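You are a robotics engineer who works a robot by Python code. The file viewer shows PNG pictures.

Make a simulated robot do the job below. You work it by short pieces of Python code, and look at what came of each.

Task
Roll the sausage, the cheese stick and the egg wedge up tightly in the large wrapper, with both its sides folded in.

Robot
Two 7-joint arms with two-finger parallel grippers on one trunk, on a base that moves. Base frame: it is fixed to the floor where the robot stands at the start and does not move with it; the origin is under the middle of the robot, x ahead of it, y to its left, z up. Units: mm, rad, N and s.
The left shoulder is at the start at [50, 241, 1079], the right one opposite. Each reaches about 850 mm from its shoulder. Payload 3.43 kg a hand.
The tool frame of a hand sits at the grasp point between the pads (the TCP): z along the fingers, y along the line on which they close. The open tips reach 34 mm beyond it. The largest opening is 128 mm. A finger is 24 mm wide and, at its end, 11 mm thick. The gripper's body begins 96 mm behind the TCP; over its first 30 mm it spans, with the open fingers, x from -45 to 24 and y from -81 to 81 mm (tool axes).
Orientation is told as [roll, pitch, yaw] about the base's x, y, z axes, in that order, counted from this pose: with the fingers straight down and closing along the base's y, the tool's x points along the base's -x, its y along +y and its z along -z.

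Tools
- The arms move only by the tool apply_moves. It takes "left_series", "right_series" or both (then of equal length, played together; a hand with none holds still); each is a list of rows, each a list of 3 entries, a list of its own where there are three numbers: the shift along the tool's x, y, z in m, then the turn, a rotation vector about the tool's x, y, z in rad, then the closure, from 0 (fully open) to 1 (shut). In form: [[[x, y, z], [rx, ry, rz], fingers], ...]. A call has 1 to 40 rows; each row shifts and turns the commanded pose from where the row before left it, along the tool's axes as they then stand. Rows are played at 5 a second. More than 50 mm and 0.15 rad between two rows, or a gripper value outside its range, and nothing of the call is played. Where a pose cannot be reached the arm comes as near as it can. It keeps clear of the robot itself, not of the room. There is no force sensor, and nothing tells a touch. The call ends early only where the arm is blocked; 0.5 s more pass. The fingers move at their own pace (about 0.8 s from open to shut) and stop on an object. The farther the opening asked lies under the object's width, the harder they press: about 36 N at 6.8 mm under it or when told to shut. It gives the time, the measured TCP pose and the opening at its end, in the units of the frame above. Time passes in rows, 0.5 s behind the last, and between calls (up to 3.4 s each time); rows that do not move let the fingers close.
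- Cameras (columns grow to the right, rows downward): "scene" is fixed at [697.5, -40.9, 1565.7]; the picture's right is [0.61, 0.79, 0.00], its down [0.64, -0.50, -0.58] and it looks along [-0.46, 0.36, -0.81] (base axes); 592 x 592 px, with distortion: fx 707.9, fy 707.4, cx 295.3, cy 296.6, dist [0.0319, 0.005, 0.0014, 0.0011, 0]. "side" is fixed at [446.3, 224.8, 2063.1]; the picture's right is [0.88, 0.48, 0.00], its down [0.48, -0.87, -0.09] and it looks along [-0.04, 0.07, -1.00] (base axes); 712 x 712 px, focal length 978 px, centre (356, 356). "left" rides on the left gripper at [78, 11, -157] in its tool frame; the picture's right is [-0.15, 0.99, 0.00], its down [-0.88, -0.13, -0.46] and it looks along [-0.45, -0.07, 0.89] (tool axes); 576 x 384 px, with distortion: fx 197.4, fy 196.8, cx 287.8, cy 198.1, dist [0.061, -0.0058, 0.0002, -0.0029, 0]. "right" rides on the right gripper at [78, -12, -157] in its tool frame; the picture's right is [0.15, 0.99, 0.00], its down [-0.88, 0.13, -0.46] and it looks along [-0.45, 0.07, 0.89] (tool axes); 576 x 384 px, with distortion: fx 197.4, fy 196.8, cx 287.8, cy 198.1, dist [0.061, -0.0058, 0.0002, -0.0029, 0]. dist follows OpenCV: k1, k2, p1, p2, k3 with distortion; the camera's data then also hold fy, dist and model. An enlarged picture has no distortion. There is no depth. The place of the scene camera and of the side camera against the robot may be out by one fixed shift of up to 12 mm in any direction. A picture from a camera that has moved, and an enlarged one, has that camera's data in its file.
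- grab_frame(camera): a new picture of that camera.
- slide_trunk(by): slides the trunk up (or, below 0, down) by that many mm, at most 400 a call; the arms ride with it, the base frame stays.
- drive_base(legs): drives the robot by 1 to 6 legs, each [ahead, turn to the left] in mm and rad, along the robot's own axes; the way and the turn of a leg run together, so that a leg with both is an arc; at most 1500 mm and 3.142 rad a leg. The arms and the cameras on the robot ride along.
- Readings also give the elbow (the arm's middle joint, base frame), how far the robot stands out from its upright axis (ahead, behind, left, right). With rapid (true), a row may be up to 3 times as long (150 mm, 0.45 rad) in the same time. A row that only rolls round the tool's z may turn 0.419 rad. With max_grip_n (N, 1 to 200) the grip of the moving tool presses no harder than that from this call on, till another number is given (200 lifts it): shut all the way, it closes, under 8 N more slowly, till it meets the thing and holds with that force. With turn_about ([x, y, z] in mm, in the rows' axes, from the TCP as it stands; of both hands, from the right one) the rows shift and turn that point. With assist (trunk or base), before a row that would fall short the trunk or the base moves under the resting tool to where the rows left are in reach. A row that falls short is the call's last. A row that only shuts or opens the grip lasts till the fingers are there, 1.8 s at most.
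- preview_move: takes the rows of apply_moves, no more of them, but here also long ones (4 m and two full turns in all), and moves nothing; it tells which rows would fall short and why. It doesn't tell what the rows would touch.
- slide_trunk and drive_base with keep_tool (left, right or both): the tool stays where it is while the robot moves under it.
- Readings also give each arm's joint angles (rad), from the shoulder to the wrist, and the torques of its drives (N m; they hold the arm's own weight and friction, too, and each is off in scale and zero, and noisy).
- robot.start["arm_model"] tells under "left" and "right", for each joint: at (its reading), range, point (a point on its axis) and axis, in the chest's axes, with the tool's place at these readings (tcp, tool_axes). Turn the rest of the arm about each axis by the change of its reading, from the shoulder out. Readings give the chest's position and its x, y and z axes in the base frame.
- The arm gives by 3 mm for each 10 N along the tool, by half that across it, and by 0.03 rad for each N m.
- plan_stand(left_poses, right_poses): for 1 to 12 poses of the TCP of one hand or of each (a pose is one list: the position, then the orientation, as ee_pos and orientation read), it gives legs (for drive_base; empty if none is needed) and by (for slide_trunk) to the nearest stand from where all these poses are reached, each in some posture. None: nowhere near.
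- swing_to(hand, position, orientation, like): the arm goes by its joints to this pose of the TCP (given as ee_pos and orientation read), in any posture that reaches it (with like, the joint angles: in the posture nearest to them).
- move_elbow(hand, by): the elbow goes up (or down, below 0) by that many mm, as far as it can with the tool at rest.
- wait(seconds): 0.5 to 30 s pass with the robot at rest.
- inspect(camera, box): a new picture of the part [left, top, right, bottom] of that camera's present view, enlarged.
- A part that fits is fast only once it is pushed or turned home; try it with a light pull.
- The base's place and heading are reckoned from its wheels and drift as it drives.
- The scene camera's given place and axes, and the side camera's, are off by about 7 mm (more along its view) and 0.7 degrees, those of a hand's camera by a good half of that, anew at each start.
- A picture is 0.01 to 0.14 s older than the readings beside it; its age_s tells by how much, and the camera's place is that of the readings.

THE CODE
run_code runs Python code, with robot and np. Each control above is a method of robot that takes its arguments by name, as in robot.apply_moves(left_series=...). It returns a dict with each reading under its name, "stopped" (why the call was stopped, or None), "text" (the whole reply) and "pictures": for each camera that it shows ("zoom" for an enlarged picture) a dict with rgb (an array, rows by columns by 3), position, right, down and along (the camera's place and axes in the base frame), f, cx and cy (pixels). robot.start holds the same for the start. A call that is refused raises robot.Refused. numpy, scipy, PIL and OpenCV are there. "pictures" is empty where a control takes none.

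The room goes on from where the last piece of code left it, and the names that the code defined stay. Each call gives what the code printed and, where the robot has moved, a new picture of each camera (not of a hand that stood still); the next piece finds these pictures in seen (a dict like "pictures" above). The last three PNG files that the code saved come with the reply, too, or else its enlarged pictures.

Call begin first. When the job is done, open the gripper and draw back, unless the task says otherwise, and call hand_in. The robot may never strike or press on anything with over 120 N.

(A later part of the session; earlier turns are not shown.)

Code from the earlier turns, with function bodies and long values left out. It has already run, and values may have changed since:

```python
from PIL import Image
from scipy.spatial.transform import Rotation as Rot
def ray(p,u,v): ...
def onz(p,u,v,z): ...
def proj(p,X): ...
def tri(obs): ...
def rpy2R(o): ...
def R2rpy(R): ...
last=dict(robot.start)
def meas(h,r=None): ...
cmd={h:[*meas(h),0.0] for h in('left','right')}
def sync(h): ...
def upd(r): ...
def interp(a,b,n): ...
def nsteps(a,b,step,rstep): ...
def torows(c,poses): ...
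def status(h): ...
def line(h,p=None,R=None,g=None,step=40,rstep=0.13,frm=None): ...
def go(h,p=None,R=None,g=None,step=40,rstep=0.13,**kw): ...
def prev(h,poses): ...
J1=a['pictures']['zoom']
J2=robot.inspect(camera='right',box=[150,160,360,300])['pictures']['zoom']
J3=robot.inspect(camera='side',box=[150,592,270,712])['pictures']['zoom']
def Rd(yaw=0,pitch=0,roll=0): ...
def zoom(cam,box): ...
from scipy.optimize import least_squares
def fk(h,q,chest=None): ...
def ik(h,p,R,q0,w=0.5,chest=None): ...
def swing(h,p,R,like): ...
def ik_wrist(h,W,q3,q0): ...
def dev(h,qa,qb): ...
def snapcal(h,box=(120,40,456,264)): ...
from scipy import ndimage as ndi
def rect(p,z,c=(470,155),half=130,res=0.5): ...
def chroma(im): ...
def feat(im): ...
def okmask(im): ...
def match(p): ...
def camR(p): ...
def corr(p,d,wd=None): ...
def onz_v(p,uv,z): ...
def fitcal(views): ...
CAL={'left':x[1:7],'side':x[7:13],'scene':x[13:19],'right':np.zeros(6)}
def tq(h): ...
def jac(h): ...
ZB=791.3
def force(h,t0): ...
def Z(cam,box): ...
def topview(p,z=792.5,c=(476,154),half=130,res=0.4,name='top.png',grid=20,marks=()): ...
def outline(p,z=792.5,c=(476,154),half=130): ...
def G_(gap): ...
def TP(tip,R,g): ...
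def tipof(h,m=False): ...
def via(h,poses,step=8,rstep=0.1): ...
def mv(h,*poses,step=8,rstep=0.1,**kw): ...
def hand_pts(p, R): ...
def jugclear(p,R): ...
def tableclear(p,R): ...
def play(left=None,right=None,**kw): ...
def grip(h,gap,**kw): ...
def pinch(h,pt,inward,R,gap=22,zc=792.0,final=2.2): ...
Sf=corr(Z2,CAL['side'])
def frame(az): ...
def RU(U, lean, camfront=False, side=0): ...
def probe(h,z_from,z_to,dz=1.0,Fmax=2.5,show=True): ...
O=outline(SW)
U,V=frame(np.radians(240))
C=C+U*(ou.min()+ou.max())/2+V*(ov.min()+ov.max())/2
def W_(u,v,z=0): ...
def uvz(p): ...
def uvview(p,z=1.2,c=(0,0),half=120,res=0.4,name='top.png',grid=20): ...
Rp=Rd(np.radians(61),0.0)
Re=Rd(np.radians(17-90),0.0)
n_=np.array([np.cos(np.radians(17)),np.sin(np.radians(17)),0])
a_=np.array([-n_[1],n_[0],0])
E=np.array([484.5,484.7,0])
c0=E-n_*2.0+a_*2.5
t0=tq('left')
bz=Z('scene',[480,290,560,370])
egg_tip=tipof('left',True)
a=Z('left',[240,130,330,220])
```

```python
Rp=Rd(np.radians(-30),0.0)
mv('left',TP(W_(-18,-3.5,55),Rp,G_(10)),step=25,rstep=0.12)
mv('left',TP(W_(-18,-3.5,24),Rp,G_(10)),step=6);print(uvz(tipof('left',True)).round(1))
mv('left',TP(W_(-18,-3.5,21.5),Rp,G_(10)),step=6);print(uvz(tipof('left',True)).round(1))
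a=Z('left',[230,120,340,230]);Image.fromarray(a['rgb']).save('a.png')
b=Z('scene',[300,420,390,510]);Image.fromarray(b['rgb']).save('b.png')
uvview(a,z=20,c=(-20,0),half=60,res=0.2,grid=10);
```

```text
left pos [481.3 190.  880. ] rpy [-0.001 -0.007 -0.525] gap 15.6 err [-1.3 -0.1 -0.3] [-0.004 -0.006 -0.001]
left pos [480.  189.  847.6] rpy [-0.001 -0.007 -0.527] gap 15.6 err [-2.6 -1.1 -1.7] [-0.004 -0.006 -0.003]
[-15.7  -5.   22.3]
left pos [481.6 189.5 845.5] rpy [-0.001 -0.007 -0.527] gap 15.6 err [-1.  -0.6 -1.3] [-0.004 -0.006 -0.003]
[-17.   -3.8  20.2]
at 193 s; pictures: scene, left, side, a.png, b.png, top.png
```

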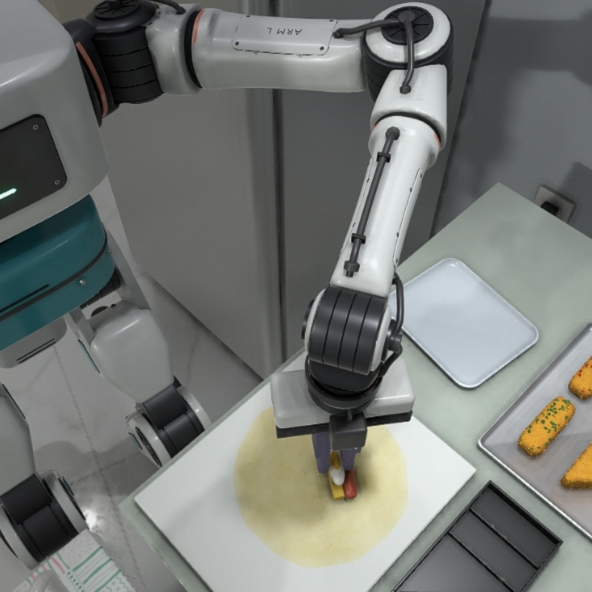

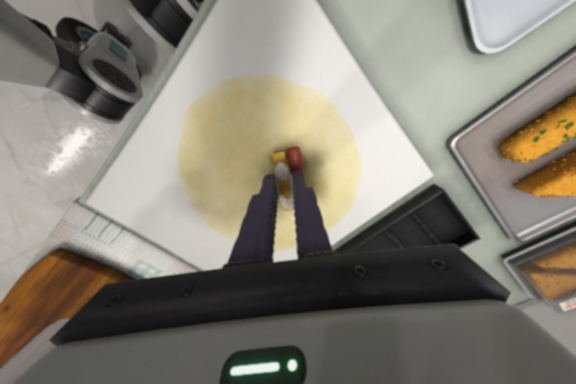

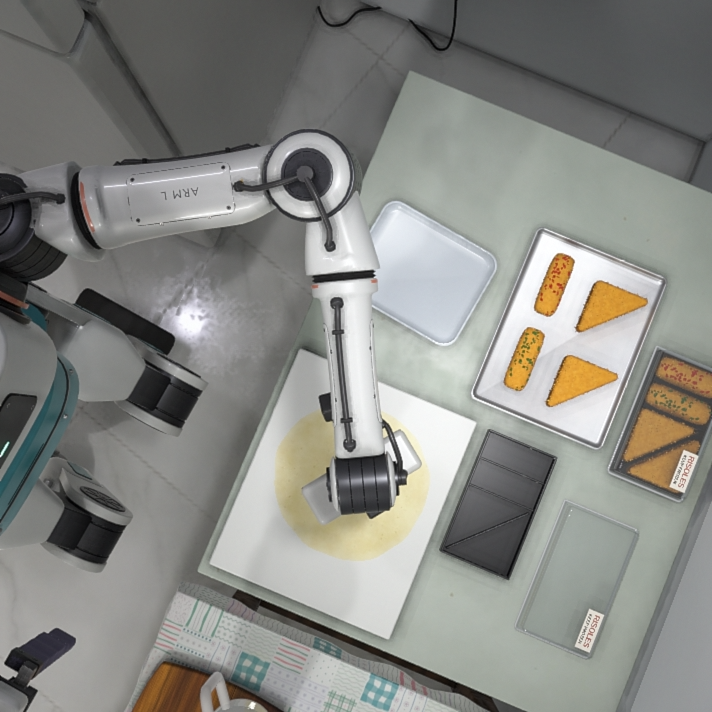

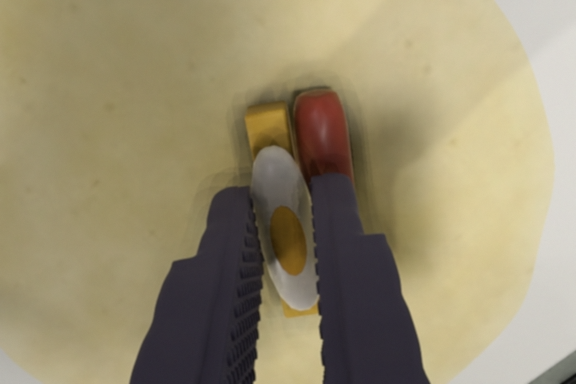

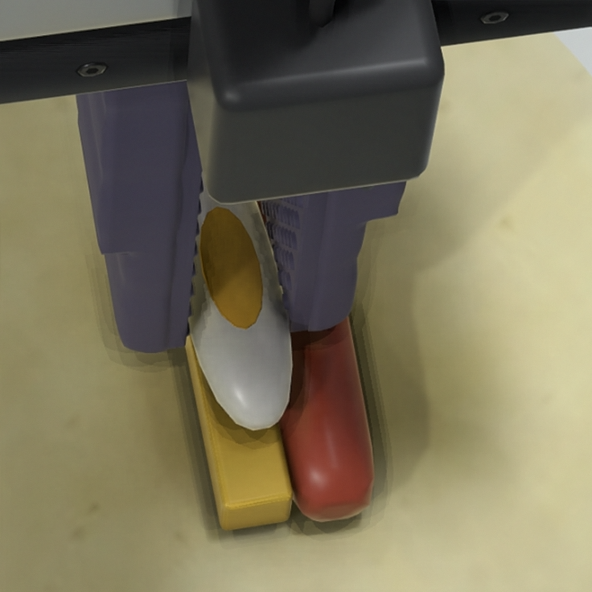

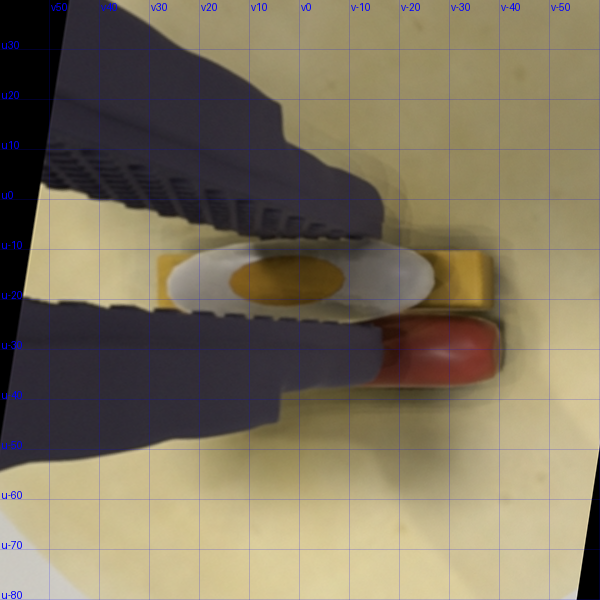

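```python
mv('left',TP(W_(-20,-3.5,20.2),Rp,G_(10)));print(uvz(tipof('left',True)).round(1))
m=uvz(tipof('left',True))
if m[2]>19.6:
    mv('left',TP(W_(-20,-3.5,19.0),Rp,G_(10)));print(uvz(tipof('left',True)).round(1))
a=Z('left',[230,120,340,230])
b=Z('scene',[300,420,390,510])
```

```text
left pos [482.6 191.2 846.3] rpy [ 0.     0.003 -0.519] gap 15.6 err [-1.  -0.6  0.8] [0.001 0.003 0.005]
[-19.   -4.2  21. ]
left pos [482.4 192.4 842.6] rpy [-0.001  0.    -0.523] gap 15.6 err [-1.2  0.6 -1.7] [-0.001  0.     0.001]
[-19.9  -4.8  17.3]
at 194 s; pictures: scene, side, 400_zoom.png, 401_zoom.png
```

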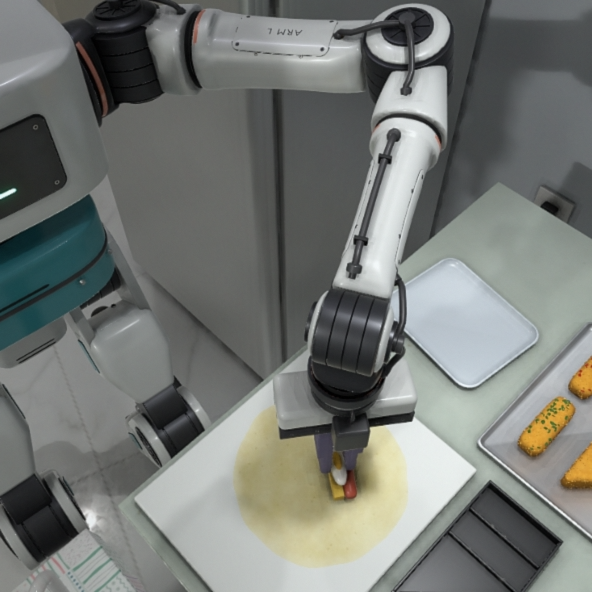

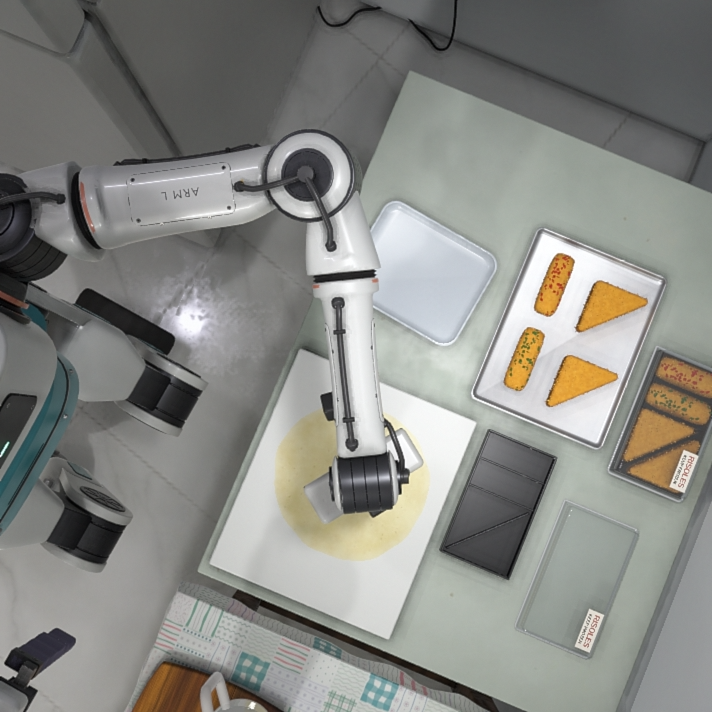

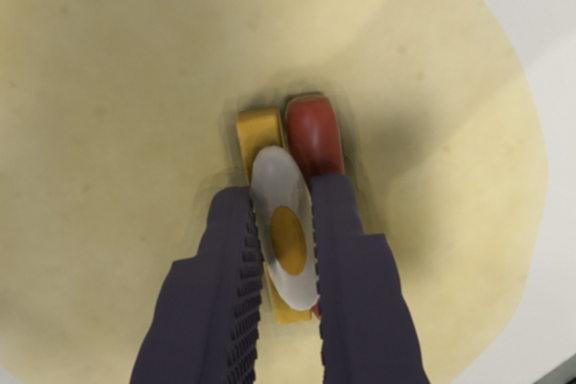

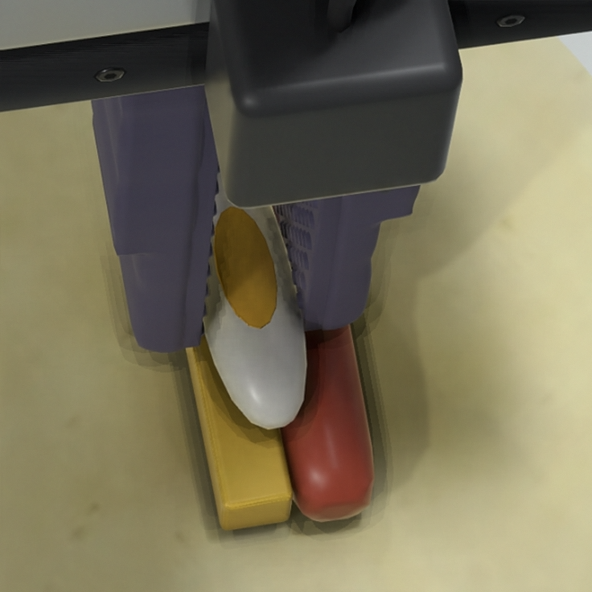

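```python
grip('left',21,max_grip_n=200)
mv('left',TP(W_(-20,-3.5,60),Rp,G_(21)),step=5)
b=Z('scene',[300,420,390,510])
mv('left',TP(W_(-150,0,110),RU(U,0),G_(21)),step=25)
b=Z('scene',[300,420,390,510]);Image.fromarray(b['rgb']).save('b.png')
uvview(Z('side',[250,380,450,580]),z=16,c=(-20,0),half=60,res=0.2,grid=10);
```

```text
left gap 21.1
left pos [483.8 192.5 885.1] rpy [-0.001 -0.002 -0.523] gap 21.1 err [ 0.2  0.7 -0.2] [-0.002 -0.001  0.001]
left pos [550.6 302.  933.9] rpy [-0.004 -0.002 -2.098] gap 21.1 err [-1.  -0.6 -1.4] [ 0.     0.004 -0.004]
at 201 s; pictures: scene, left, side, b.png, top.png
```

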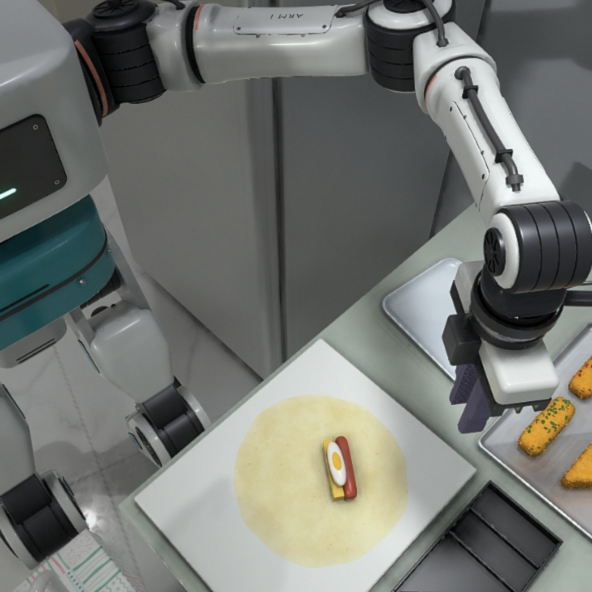

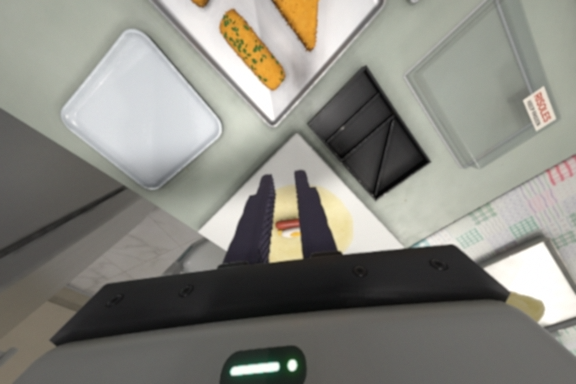

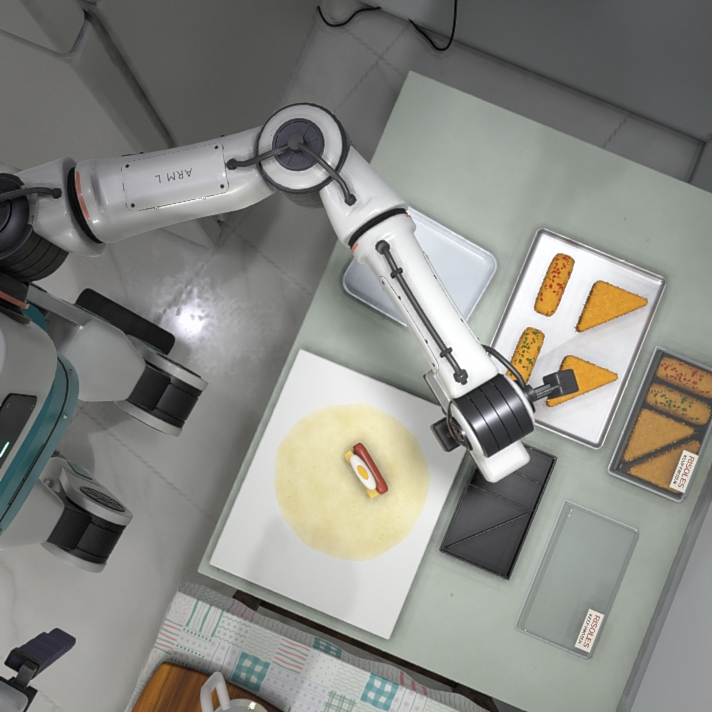

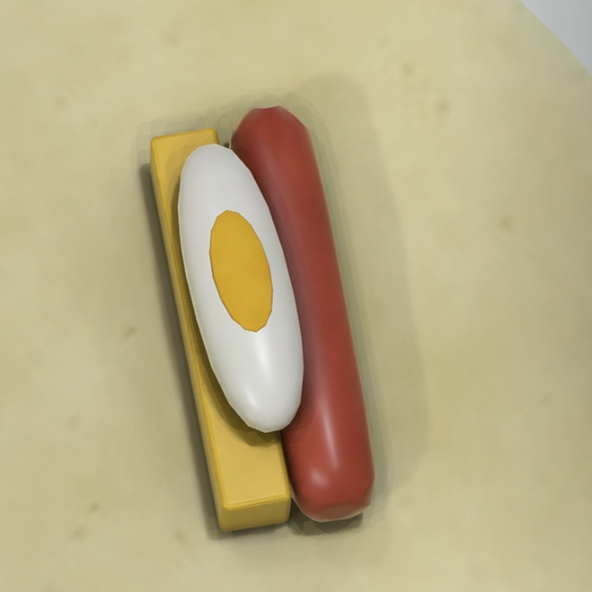

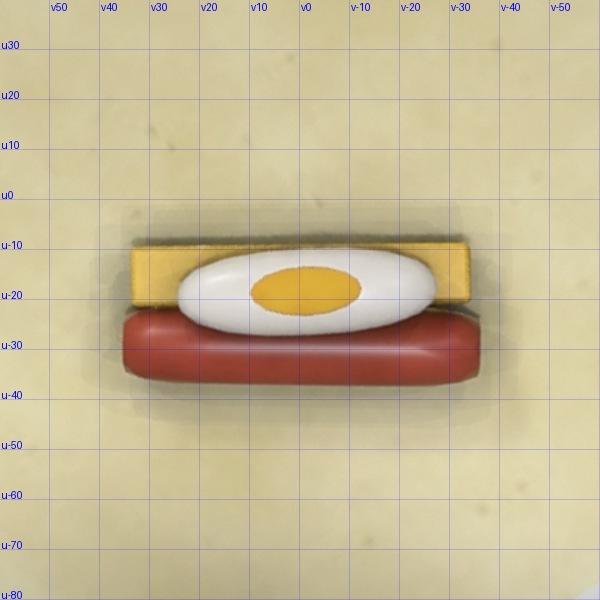

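```python
J3c=corr(J3,CAL['side'])
print('low elbow',tri([(J1,472,106),(J2,398,117),(J3c,403,497)]))
print('up elbow',tri([(J2,406,165),(J3c,328,590)]))
print('low attach',tri([(J1,428,120),(J2,357,127),(J3c,450,690)]))
# fit rim circle
pts={0:[(392,147),(340,172),(314,235),(335,277),(410,294),(470,265),(490,222),(465,172)],1:[(293,178),(240,190),(209,243),(379,248),(350,198)]}
def f(x):
    return np.concatenate([[np.hypot(*(onz(p,u,v,x[2])[:2]-x[:2]))-x[3] for u,v in pts[i]] for i,p in enumerate((J1,J2))])
s=least_squares(f,[510,-185,970,60]);print(s.x.round(0),s.fun.round(1))
print(last['right_joint angles'],last['right_elbow'],last['right_ee_pos'])
```

```text
low elbow (array([ 449.29785141, -107.81731069,  853.31678471]), [1.8, 1.3, 1.6])
up elbow (array([ 443.97848042, -104.98363207,  939.95114439]), [0.1, 0.1])
low attach (array([ 475.08489185, -140.83087096,  836.85890436]), [0.3, 0.3, 0.2])
[ 511. -179.  971.   64.] [ 1.4 -0.4 -1.4  1.  -0.3  1.1  0.8 -2.5  1.   0.8 -0.5 -0.9 -0. ]
[2.515, 0.682, -1.686, 1.89, -0.717, 1.792, -1.878] [200.0, -419.1, 1284.7] [300.7, -149.2, 1129.9]
at 201 s; pictures: none, as the robot has not moved
```

```python
def jd(q,r):
    dh=np.hypot(q[0]-511,q[1]+179)-68;dv=q[2]-976
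    d1=np.hypot(max(dh,0),max(dv,0)) if(dh>0 or dv>0) else max(dh,dv)
    a=np.array([444,-104.]);b=np.array([475,-141.]);s=np.clip((q[:2]-a)@(b-a)/((b-a)@(b-a)),0,1)
    d2=np.hypot(np.linalg.norm(q[:2]-a-s*(b-a)),max(q[2]-950,0))-11
    return min(d1,d2)-r
def jugclear(p,R): return min(jd(q,r) for q,r in hand_pts(p,R))
def armclear(h,q=None):
    pts=fk(h,last[h+'_joint angles'] if q is None else q)[2]
    return min(jd(pts[3]+(pts[5]-pts[3])*t,55 if t>0.2 else 68) for t in np.linspace(0,1,12))
def sim(h,poses):
    q=np.array(last[h+'_joint angles']);m=1e9
    for p,R,_ in poses[::2]+poses[-1:]:
        q,e,el=ik(h,p,R,q);m=min(m,armclear(h,q))
    return round(m),q.round(2),round(e,1),el.round(0)
RR=lambda deg,side=0: RU(U,np.radians(deg),True,np.radians(side))
ps=via('right',[TP([360,30,1000],RR(10),G_(0)),TP(W_(70,0,110),RR(40),G_(0))],step=25,rstep=0.12)
print(sim('right',ps))
play(right=ps);print(last['right_joint angles'],last['right_elbow'],armclear('right'))
```

```text
(123, array([ 1.84,  0.37, -1.75,  1.98, -1.83,  0.83, -2.4 ]), 0.0, array([ 337., -335., 1155.]))
right pos [429.5  93.3 926.3] rpy [-0.001 -0.696  1.046] gap 0.0 err [-1.2  0.1 -1. ] [-0.002  0.    -0.002]
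[1.864, 0.361, -1.773, 1.981, -1.817, 0.806, -2.391] [336.7, -333.5, 1161.4] 124.93886493795031
at 204 s; pictures: scene, right, side
```

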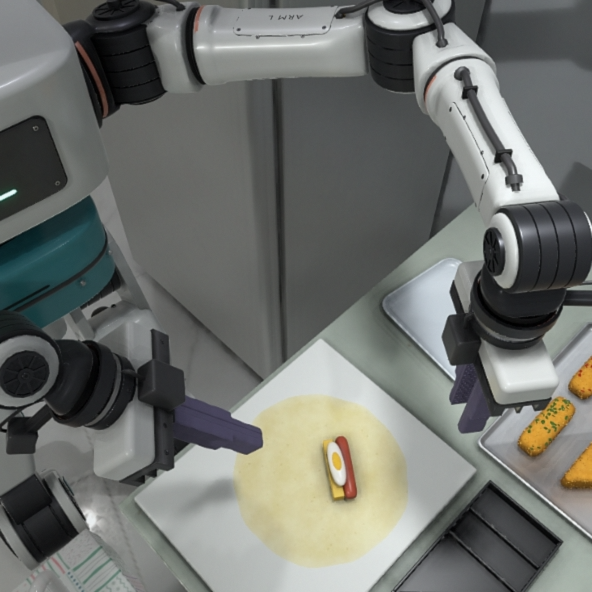

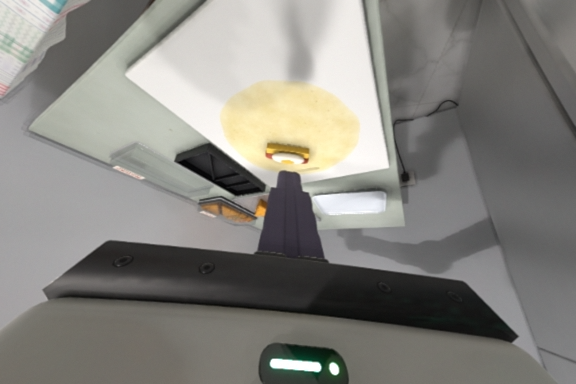

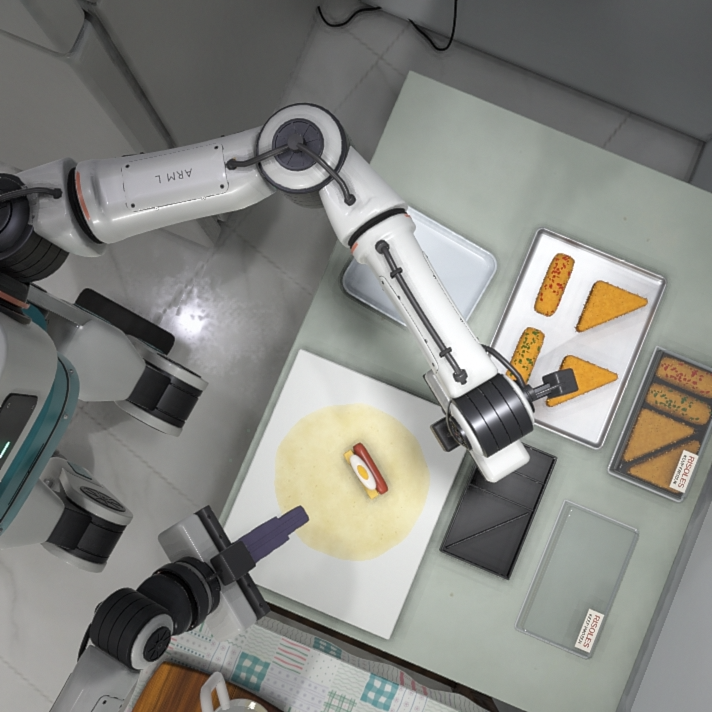

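```python
grip('right',90)
zb=792.5
S2=Z('side',[190,330,500,640])
ref,refuv=rect(S2,zb);fr=feat(ref)
def fillmask(p):
    n=520;a=(np.arange(n)-n/2+.5)*.5;X=470-a[:,None]+0*a[None,:];Y=155-a[None,:]+0*a[:,None]
    u=(X-C[0])*U[0]+(Y-C[1])*U[1];v=(X-C[0])*V[0]+(Y-C[1])*V[1];return (u>-90)&(u<3)&(abs(v)<52),X,Y
fm,XX,YY=fillmask(None)
wm=ndi.binary_opening(fr>0.14,iterations=3);wm=ndi.binary_fill_holes(wm);lab,n=ndi.label(wm);wm=lab==lab[200,260]
near=ndi.binary_dilation(wm,iterations=16)&~fm&okmask(ref)
GRID=[(x,y) for x in range(40,500,50) for y in range(40,500,50) if wm[y,x] and near[y,x]]
vs=[]
for tip,R in[(W_(0,0,90),RR(25)),(W_(10,0,60),RR(42)),(W_(10,0,80),Rot.from_rotvec([0,0,-0.5]).as_matrix()@RR(25))]:
    ps=via('right',[TP(tip,R,G_(128))],step=20);print(sim('right',ps));play(right=ps)
    z=zoom('right',[120,40,456,264]);m,cc,w=match(z);print(len(m),cc);vs.append((z,m,w))
def f(d):
    r=[]
    for z,m,_ in vs:
        ks=list(m);G=np.array([[XX[GRID[k][1],GRID[k][0]],YY[GRID[k][1],GRID[k][0]]] for k in ks])
        r.append((onz_v(corr(z,d),[m[k] for k in ks],792.5)[:,:2]-G).ravel()/1.5)
    return np.r_[np.concatenate(r),d[:3]/3,d[3:]/.006]
s=least_squares(f,np.zeros(6),x_scale='jac');print(s.x.round(4),np.sqrt((s.fun**2).mean()),np.sqrt((f(np.zeros(6))**2).mean()))
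Image.fromarray(np.hstack([ref]+[w for _,_,w in vs])).resize((1400,350)).save('m.png')
```

```text
right gap 89.9
(121, array([ 1.82, -0.01, -1.71,  1.42, -1.47,  1.06, -2.73]), 0.0, array([ 350., -218., 1152.]))
right pos [470.3 162.1 910.6] rpy [ 0.    -0.433  1.048] gap 127.6 err [ 0.9  1.8 -1.5] [-0.003  0.002  0.001]
35 0.9835031624450158
(75, array([ 1.68,  0.21, -1.78,  1.77, -1.98,  0.76, -2.39]), 0.0, array([ 355., -286., 1110.]))
right pos [460.  145.9 876.4] rpy [ 0.004 -0.735  1.041] gap 127.6 err [-0.3  1.5 -0.2] [ 0.003  0.002 -0.004]
36 0.9884051721806925
(96, array([ 1.9 , -0.11, -1.79,  1.49, -1.62,  1.14, -2.04]), 0.0, array([ 342., -189., 1173.]))
right pos [459.4 157.4 902.8] rpy [ 0.001 -0.433  0.547] gap 127.6 err [0.  0.8 0.7] [-0.001  0.003  0.   ]
36 0.988841891412472
[ 0.6455 -0.9618  5.1928 -0.0001 -0.002  -0.0054] 0.27580763681632076 0.9269305050526488
at 209 s; pictures: scene, right, side, m.png
```

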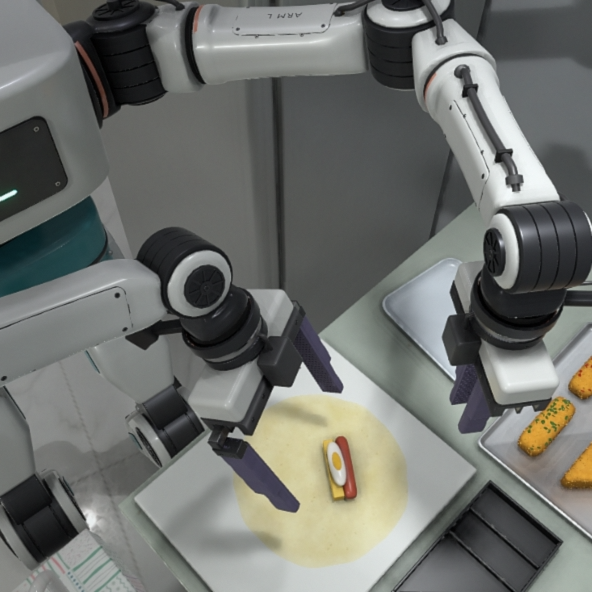

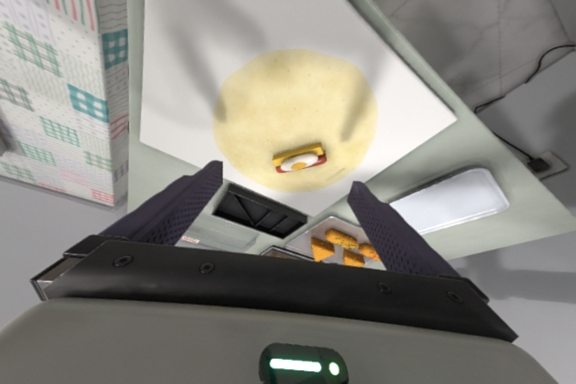

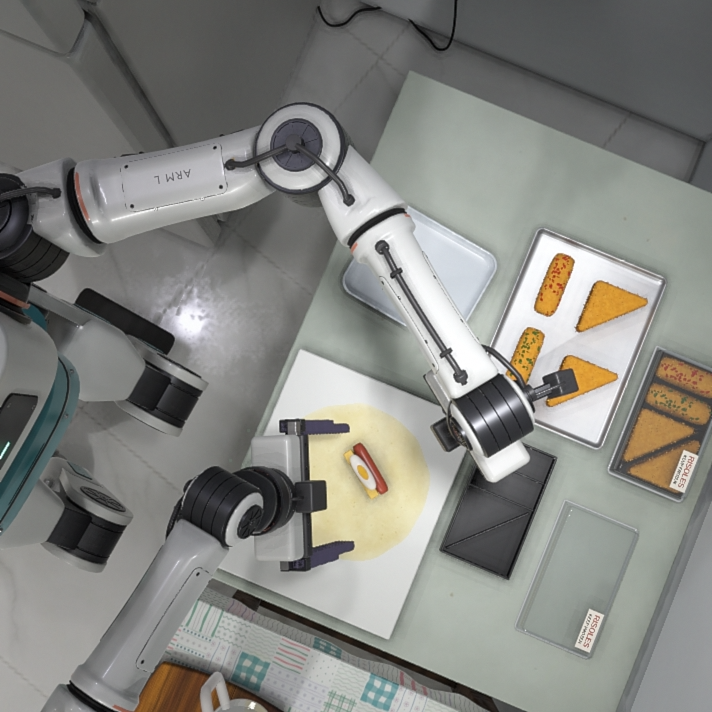

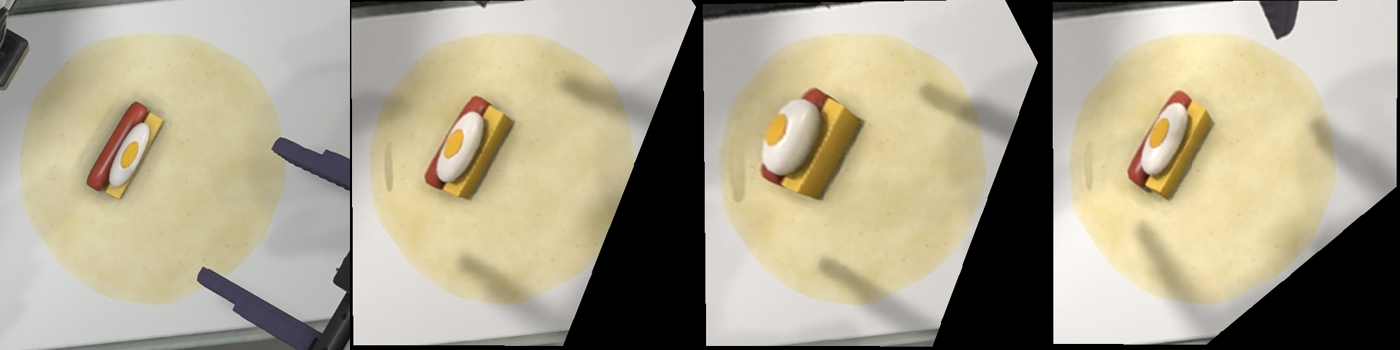

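```python
CAL['right']=s.x
ps=via('right',[TP(W_(75,-24,60),RR(46),G_(0))],step=20);print(sim('right',ps));play(right=ps);print(armclear('right'))
ou=(O-C[:2])@U[:2];ov=(O-C[:2])@V[:2]
for u in(-10,0,5,10,20): print(u,ov[abs(ou-u)<1].min().round(1),ov[abs(ou-u)<1].max().round(1))
RL=lambda deg,side=0: RU(U,np.radians(deg),False,np.radians(side))
def look(name='m.png',cams=('left','right','scene'),c=(0,0,10),half=70):
    ims=[];out={}
    P=W_(*c)
    for cam in cams:
        full=corr(upd(robot.grab_frame(camera=cam))['pictures'][cam],CAL[cam])
        uv=proj(full,P)[0];d=(P-full['position'])@full['along'];hw=half*full['f']/d
        H,Wd=full['rgb'].shape[:2];hh=hw*H/Wd
        if cam in('left','right'): hw*=1.25;hh*=1.25
        hw=min(hw,Wd/2);hh=min(hh,H/2)
        x=np.clip(uv[0],hw,Wd-hw);y=np.clip(uv[1],hh,H-hh)
        z=Z(cam,[x-hw,y-hh,x+hw,y+hh]);out[cam]=z;I=Image.fromarray(z['rgb'])
        if np.array(z['down'])[2]>0.25: I=I.rotate(180)
        ims.append(I)
    hands=[i for i in ims if i.size[0]==576];sq=[i.resize((768,768)) if len(hands)==2 else i for i in ims if i.size[0]!=576]
    Wd=(576 if hands else 0)+sum(i.size[0] for i in sq);H=max([384*len(hands)]+[i.size[1] for i in sq])
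    M=Image.new('RGB',(Wd,H))
    for k,i in enumerate(hands): M.paste(i,(0,384*k))
    x=576 if hands else 0
    for i in sq: M.paste(i,(x,0));x+=i.size[0]
    M.save(name);return out
ve=ov[abs(ou-4)<4].min()
mv('left',TP(W_(6,ve+14,60),RL(-15),G_(20)),step=25)
pinch('left',W_(6,ve+24)[:2],V[:2],RL(-15),gap=20,zc=ZB+3.8)
print(uvz(tipof('left',True)).round(1))
L=look(c=(0,-50,10))
```

```text
(92, array([ 1.76,  0.37, -1.89,  2.11, -2.28,  0.73, -2.05]), 0.0, array([ 342., -335., 1128.]))
right pos [405.4  98.3 875.5] rpy [ 0.003 -0.808  1.042] gap 0.1 err [-0.7 -0.3  0.6] [ 0.005 -0.001 -0.003]
93.33012564176684
-10 -97.9 99.8
0 -99.7 99.8
5 -99.9 100.1
10 -100.1 100.2
20 -99.5 100.0
left pos [401.7 216.2 883. ] rpy [ 0.001 -0.26  -2.093] gap 21.1 err [-1.8 -2.  -1.1] [ 0.001 -0.002  0.002]
left gap 21.1
left pos [403.2 217.7 829.4] rpy [ 0.003 -0.263 -2.095] gap 17.4 err [-0.3 -0.5  1.5] [-0.002 -0.002  0.   ]
F [ 2.1 -2.7 -6. ]
left pos [409.4 214.1 829.6] rpy [ 0.003 -0.262 -2.095] gap 0.1 err [-1.8  0.4  1.7] [-0.002 -0.002  0.   ]
[  6.6 -78.8   5.5]
at 218 s; pictures: scene, right, left, side, m.png
```

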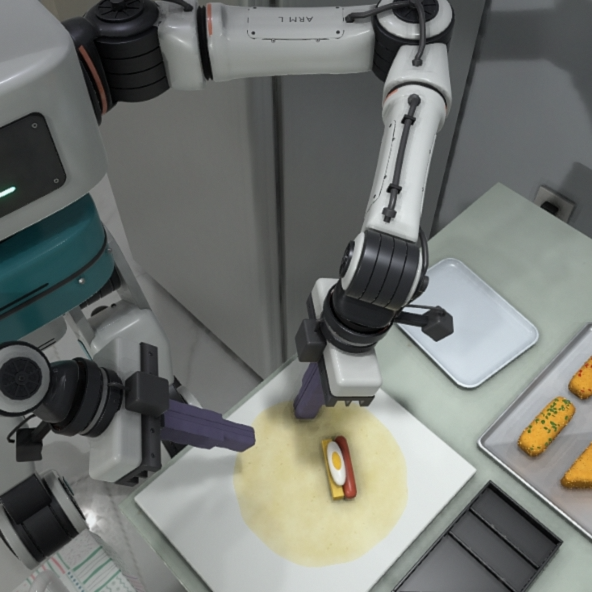

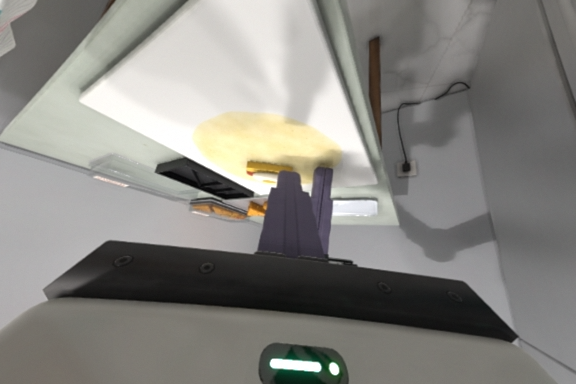

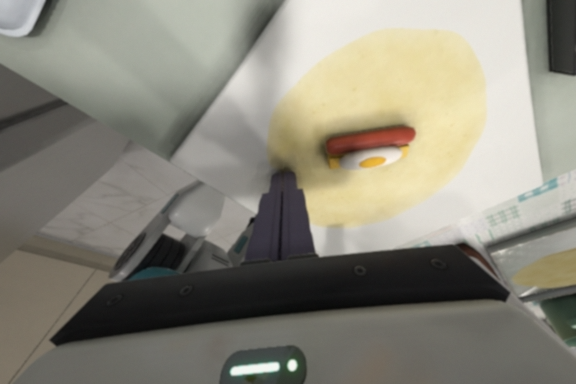

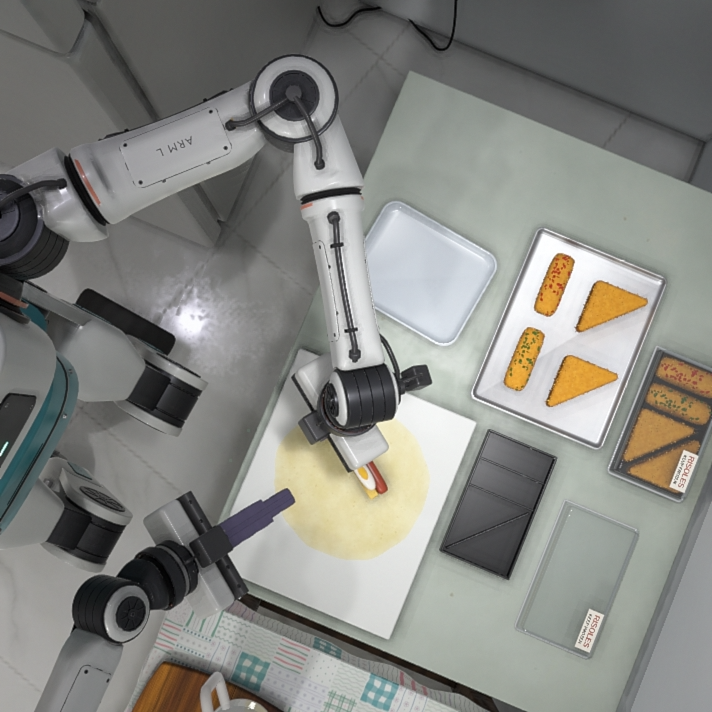

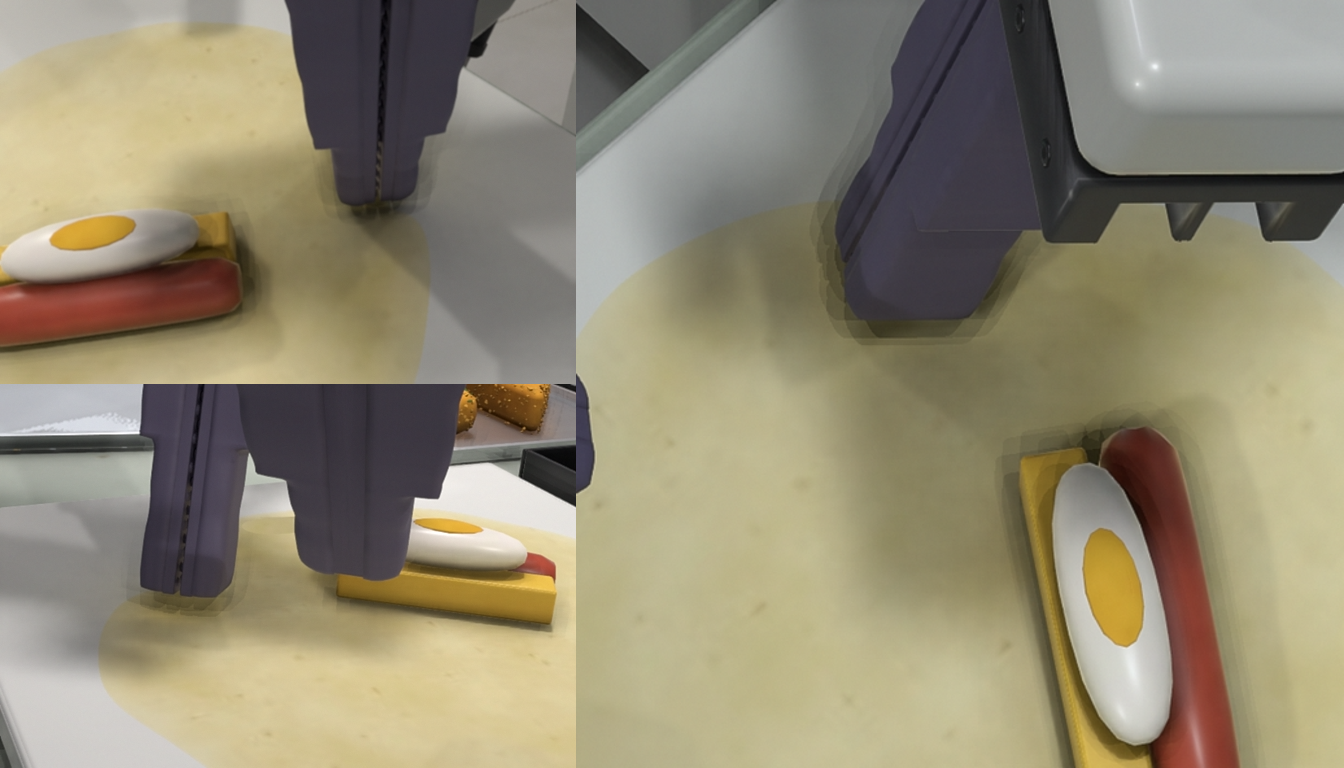

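```python
t=tipof('left');mv('left',TP(t+[0,0,20],cmd['left'][1],cmd['left'][2]),quiet=True)
pinch('left',W_(6,ve+31)[:2],V[:2],RL(-10),gap=27,zc=ZB+2.9,final=2.0)
print(uvz(tipof('left',True)).round(1))
L=look(c=(0,-50,10))
```

```text
left gap 27.1
left pos [403.4 213.  829.7] rpy [ 0.001 -0.174 -2.095] gap 27.1 err [-1.7 -0.9  2. ] [-0.    -0.001 -0.   ]
F [ 0.7  0.8 -3.7]
left pos [413.8 207.6 829.4] rpy [-0.003 -0.17  -2.095] gap 2.3 err [-2.1 -0.1  1.7] [ 0.005  0.    -0.001]
[  7.  -72.    4.6]
at 225 s; pictures: scene, left, side, m.png
```

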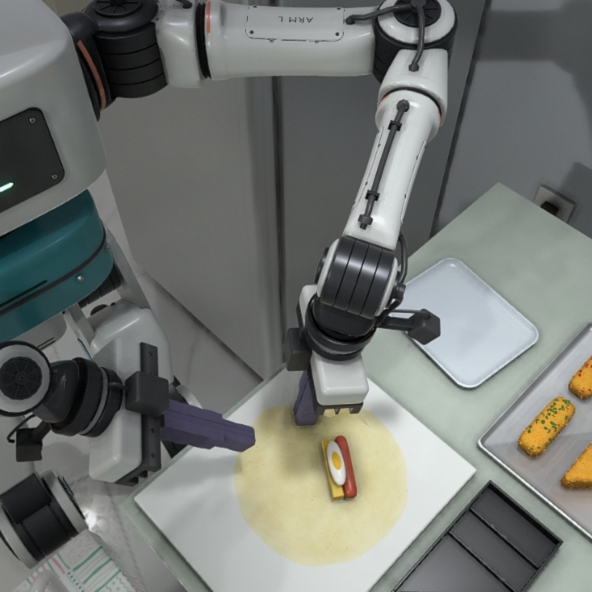

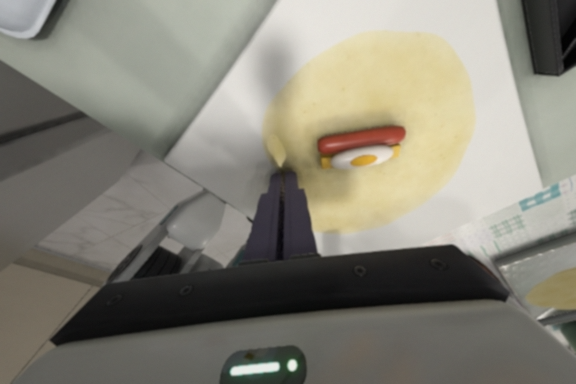

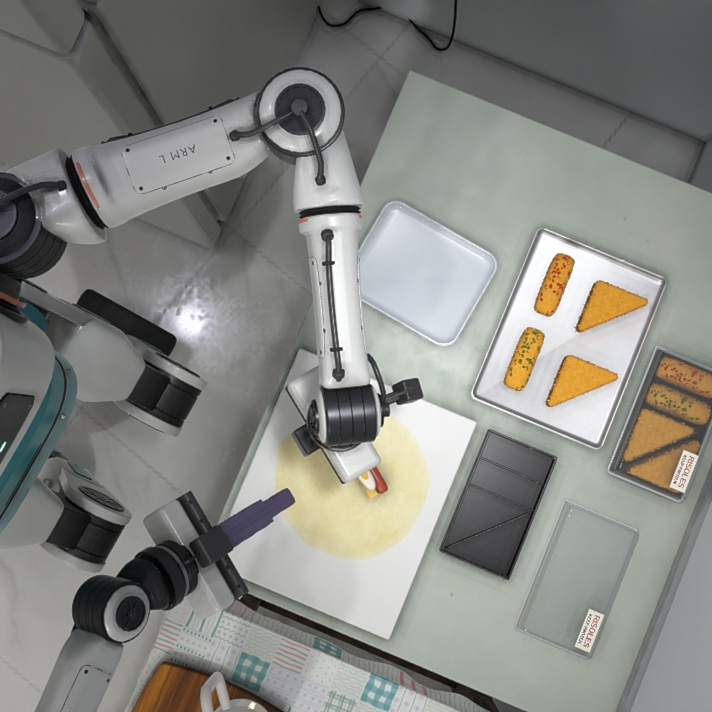

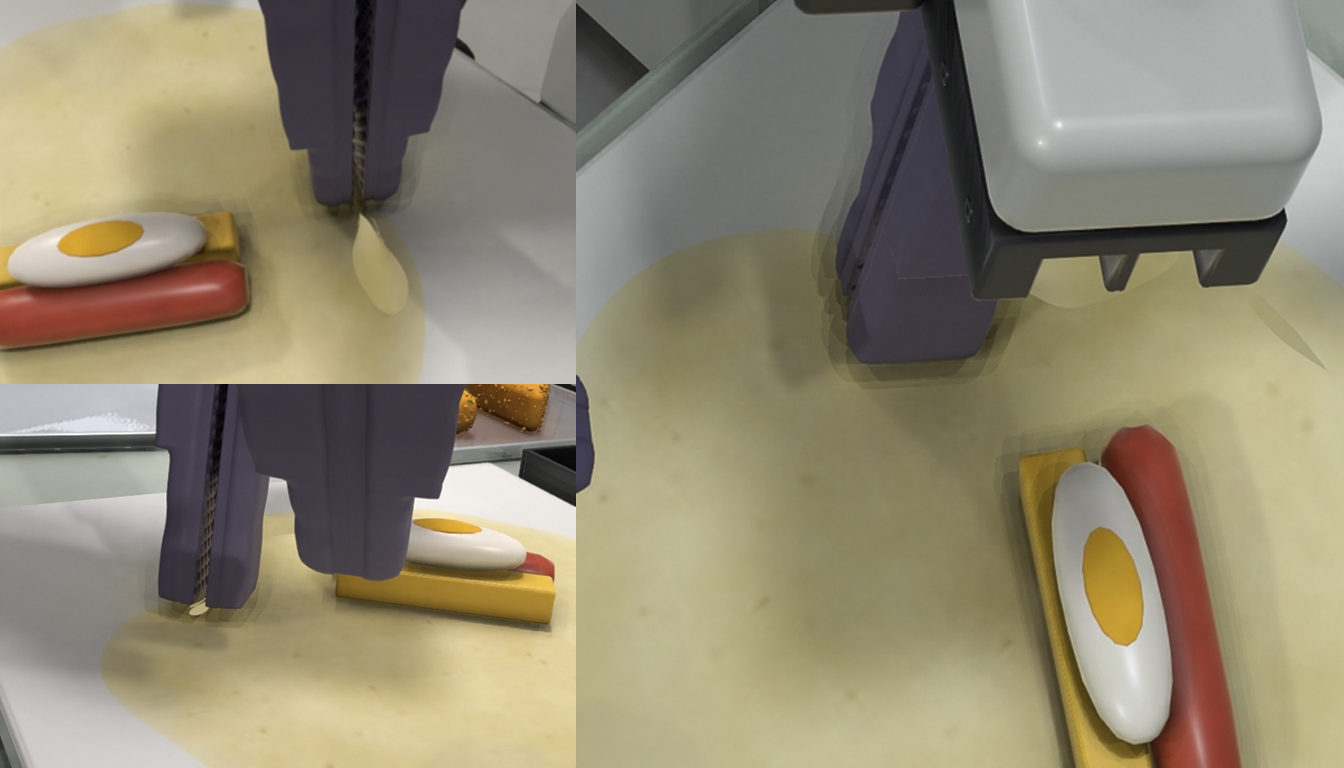

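```python
gL=cmd['left'][2]
mv('left',TP(W_(6,-67,14),RL(-10),gL),TP(W_(6,-57,26),RL(-10),gL),TP(W_(6,-42,32),RL(-10),gL),step=3)
print(uvz(tipof('left',True)).round(1))
L=look(c=(0,-35,10),half=80)
```

```text
left pos [439.7 192.  855.2] rpy [-0.001 -0.172 -2.091] gap 2.3 err [-0.5 -1.6 -1.6] [ 0.003 -0.     0.003]
[  7.6 -41.6  30.4]
at 229 s; pictures: scene, left, side, m.png
```

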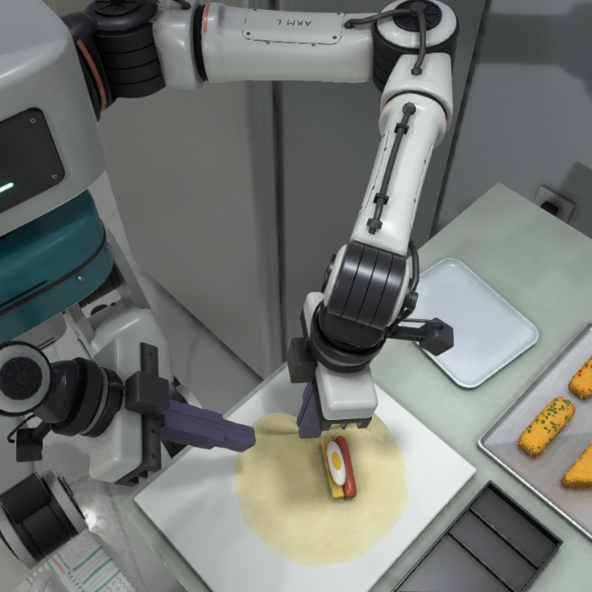

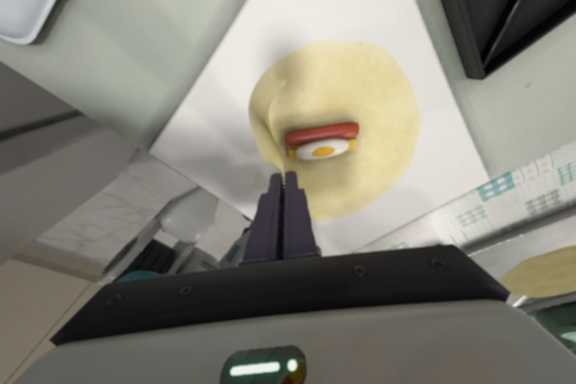

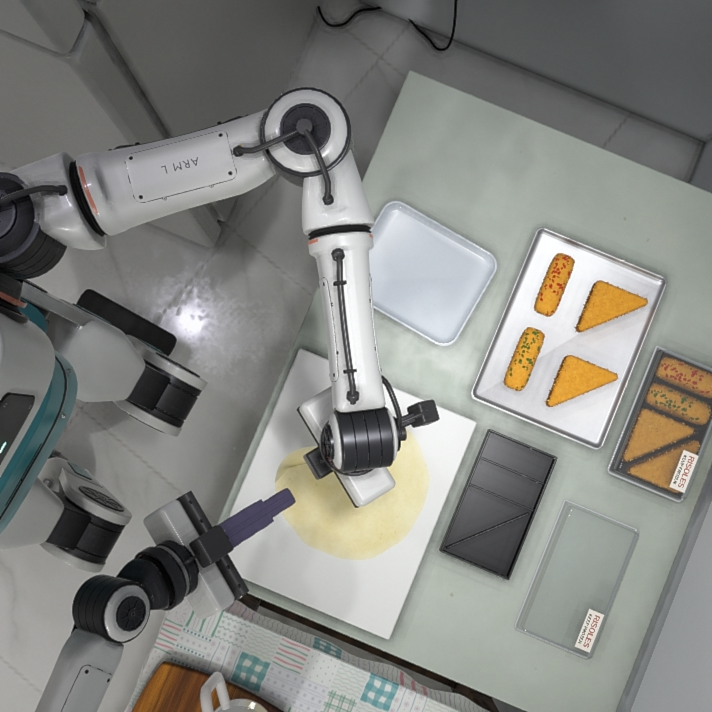

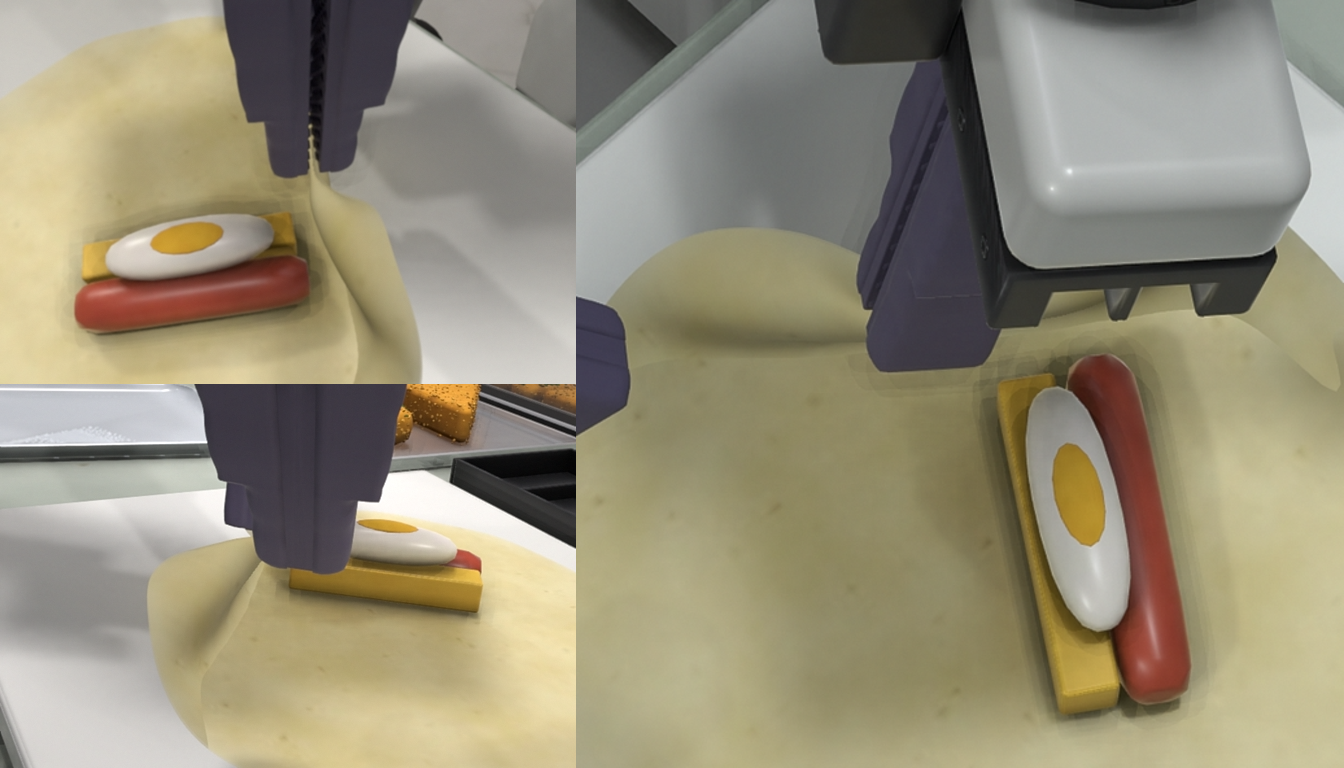

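```python
mv('left',TP(W_(6,-30,31),RL(-10,-12),gL),TP(W_(6,-20,26),RL(-10,-25),gL),TP(W_(6,-14,20),RL(-10,-32),gL),step=3,rstep=0.06)
print(uvz(tipof('left',True)).round(1))
L=look(c=(0,-25,10),half=85)
```

```text
left pos [479.7 169.2 838.1] rpy [-0.564 -0.146 -1.998] gap 2.0 err [-0.1 -1.6 -1.6] [ 0.001 -0.002  0.003]
[  7.4 -13.3  18.4]
at 233 s; pictures: scene, left, side, m.png
```

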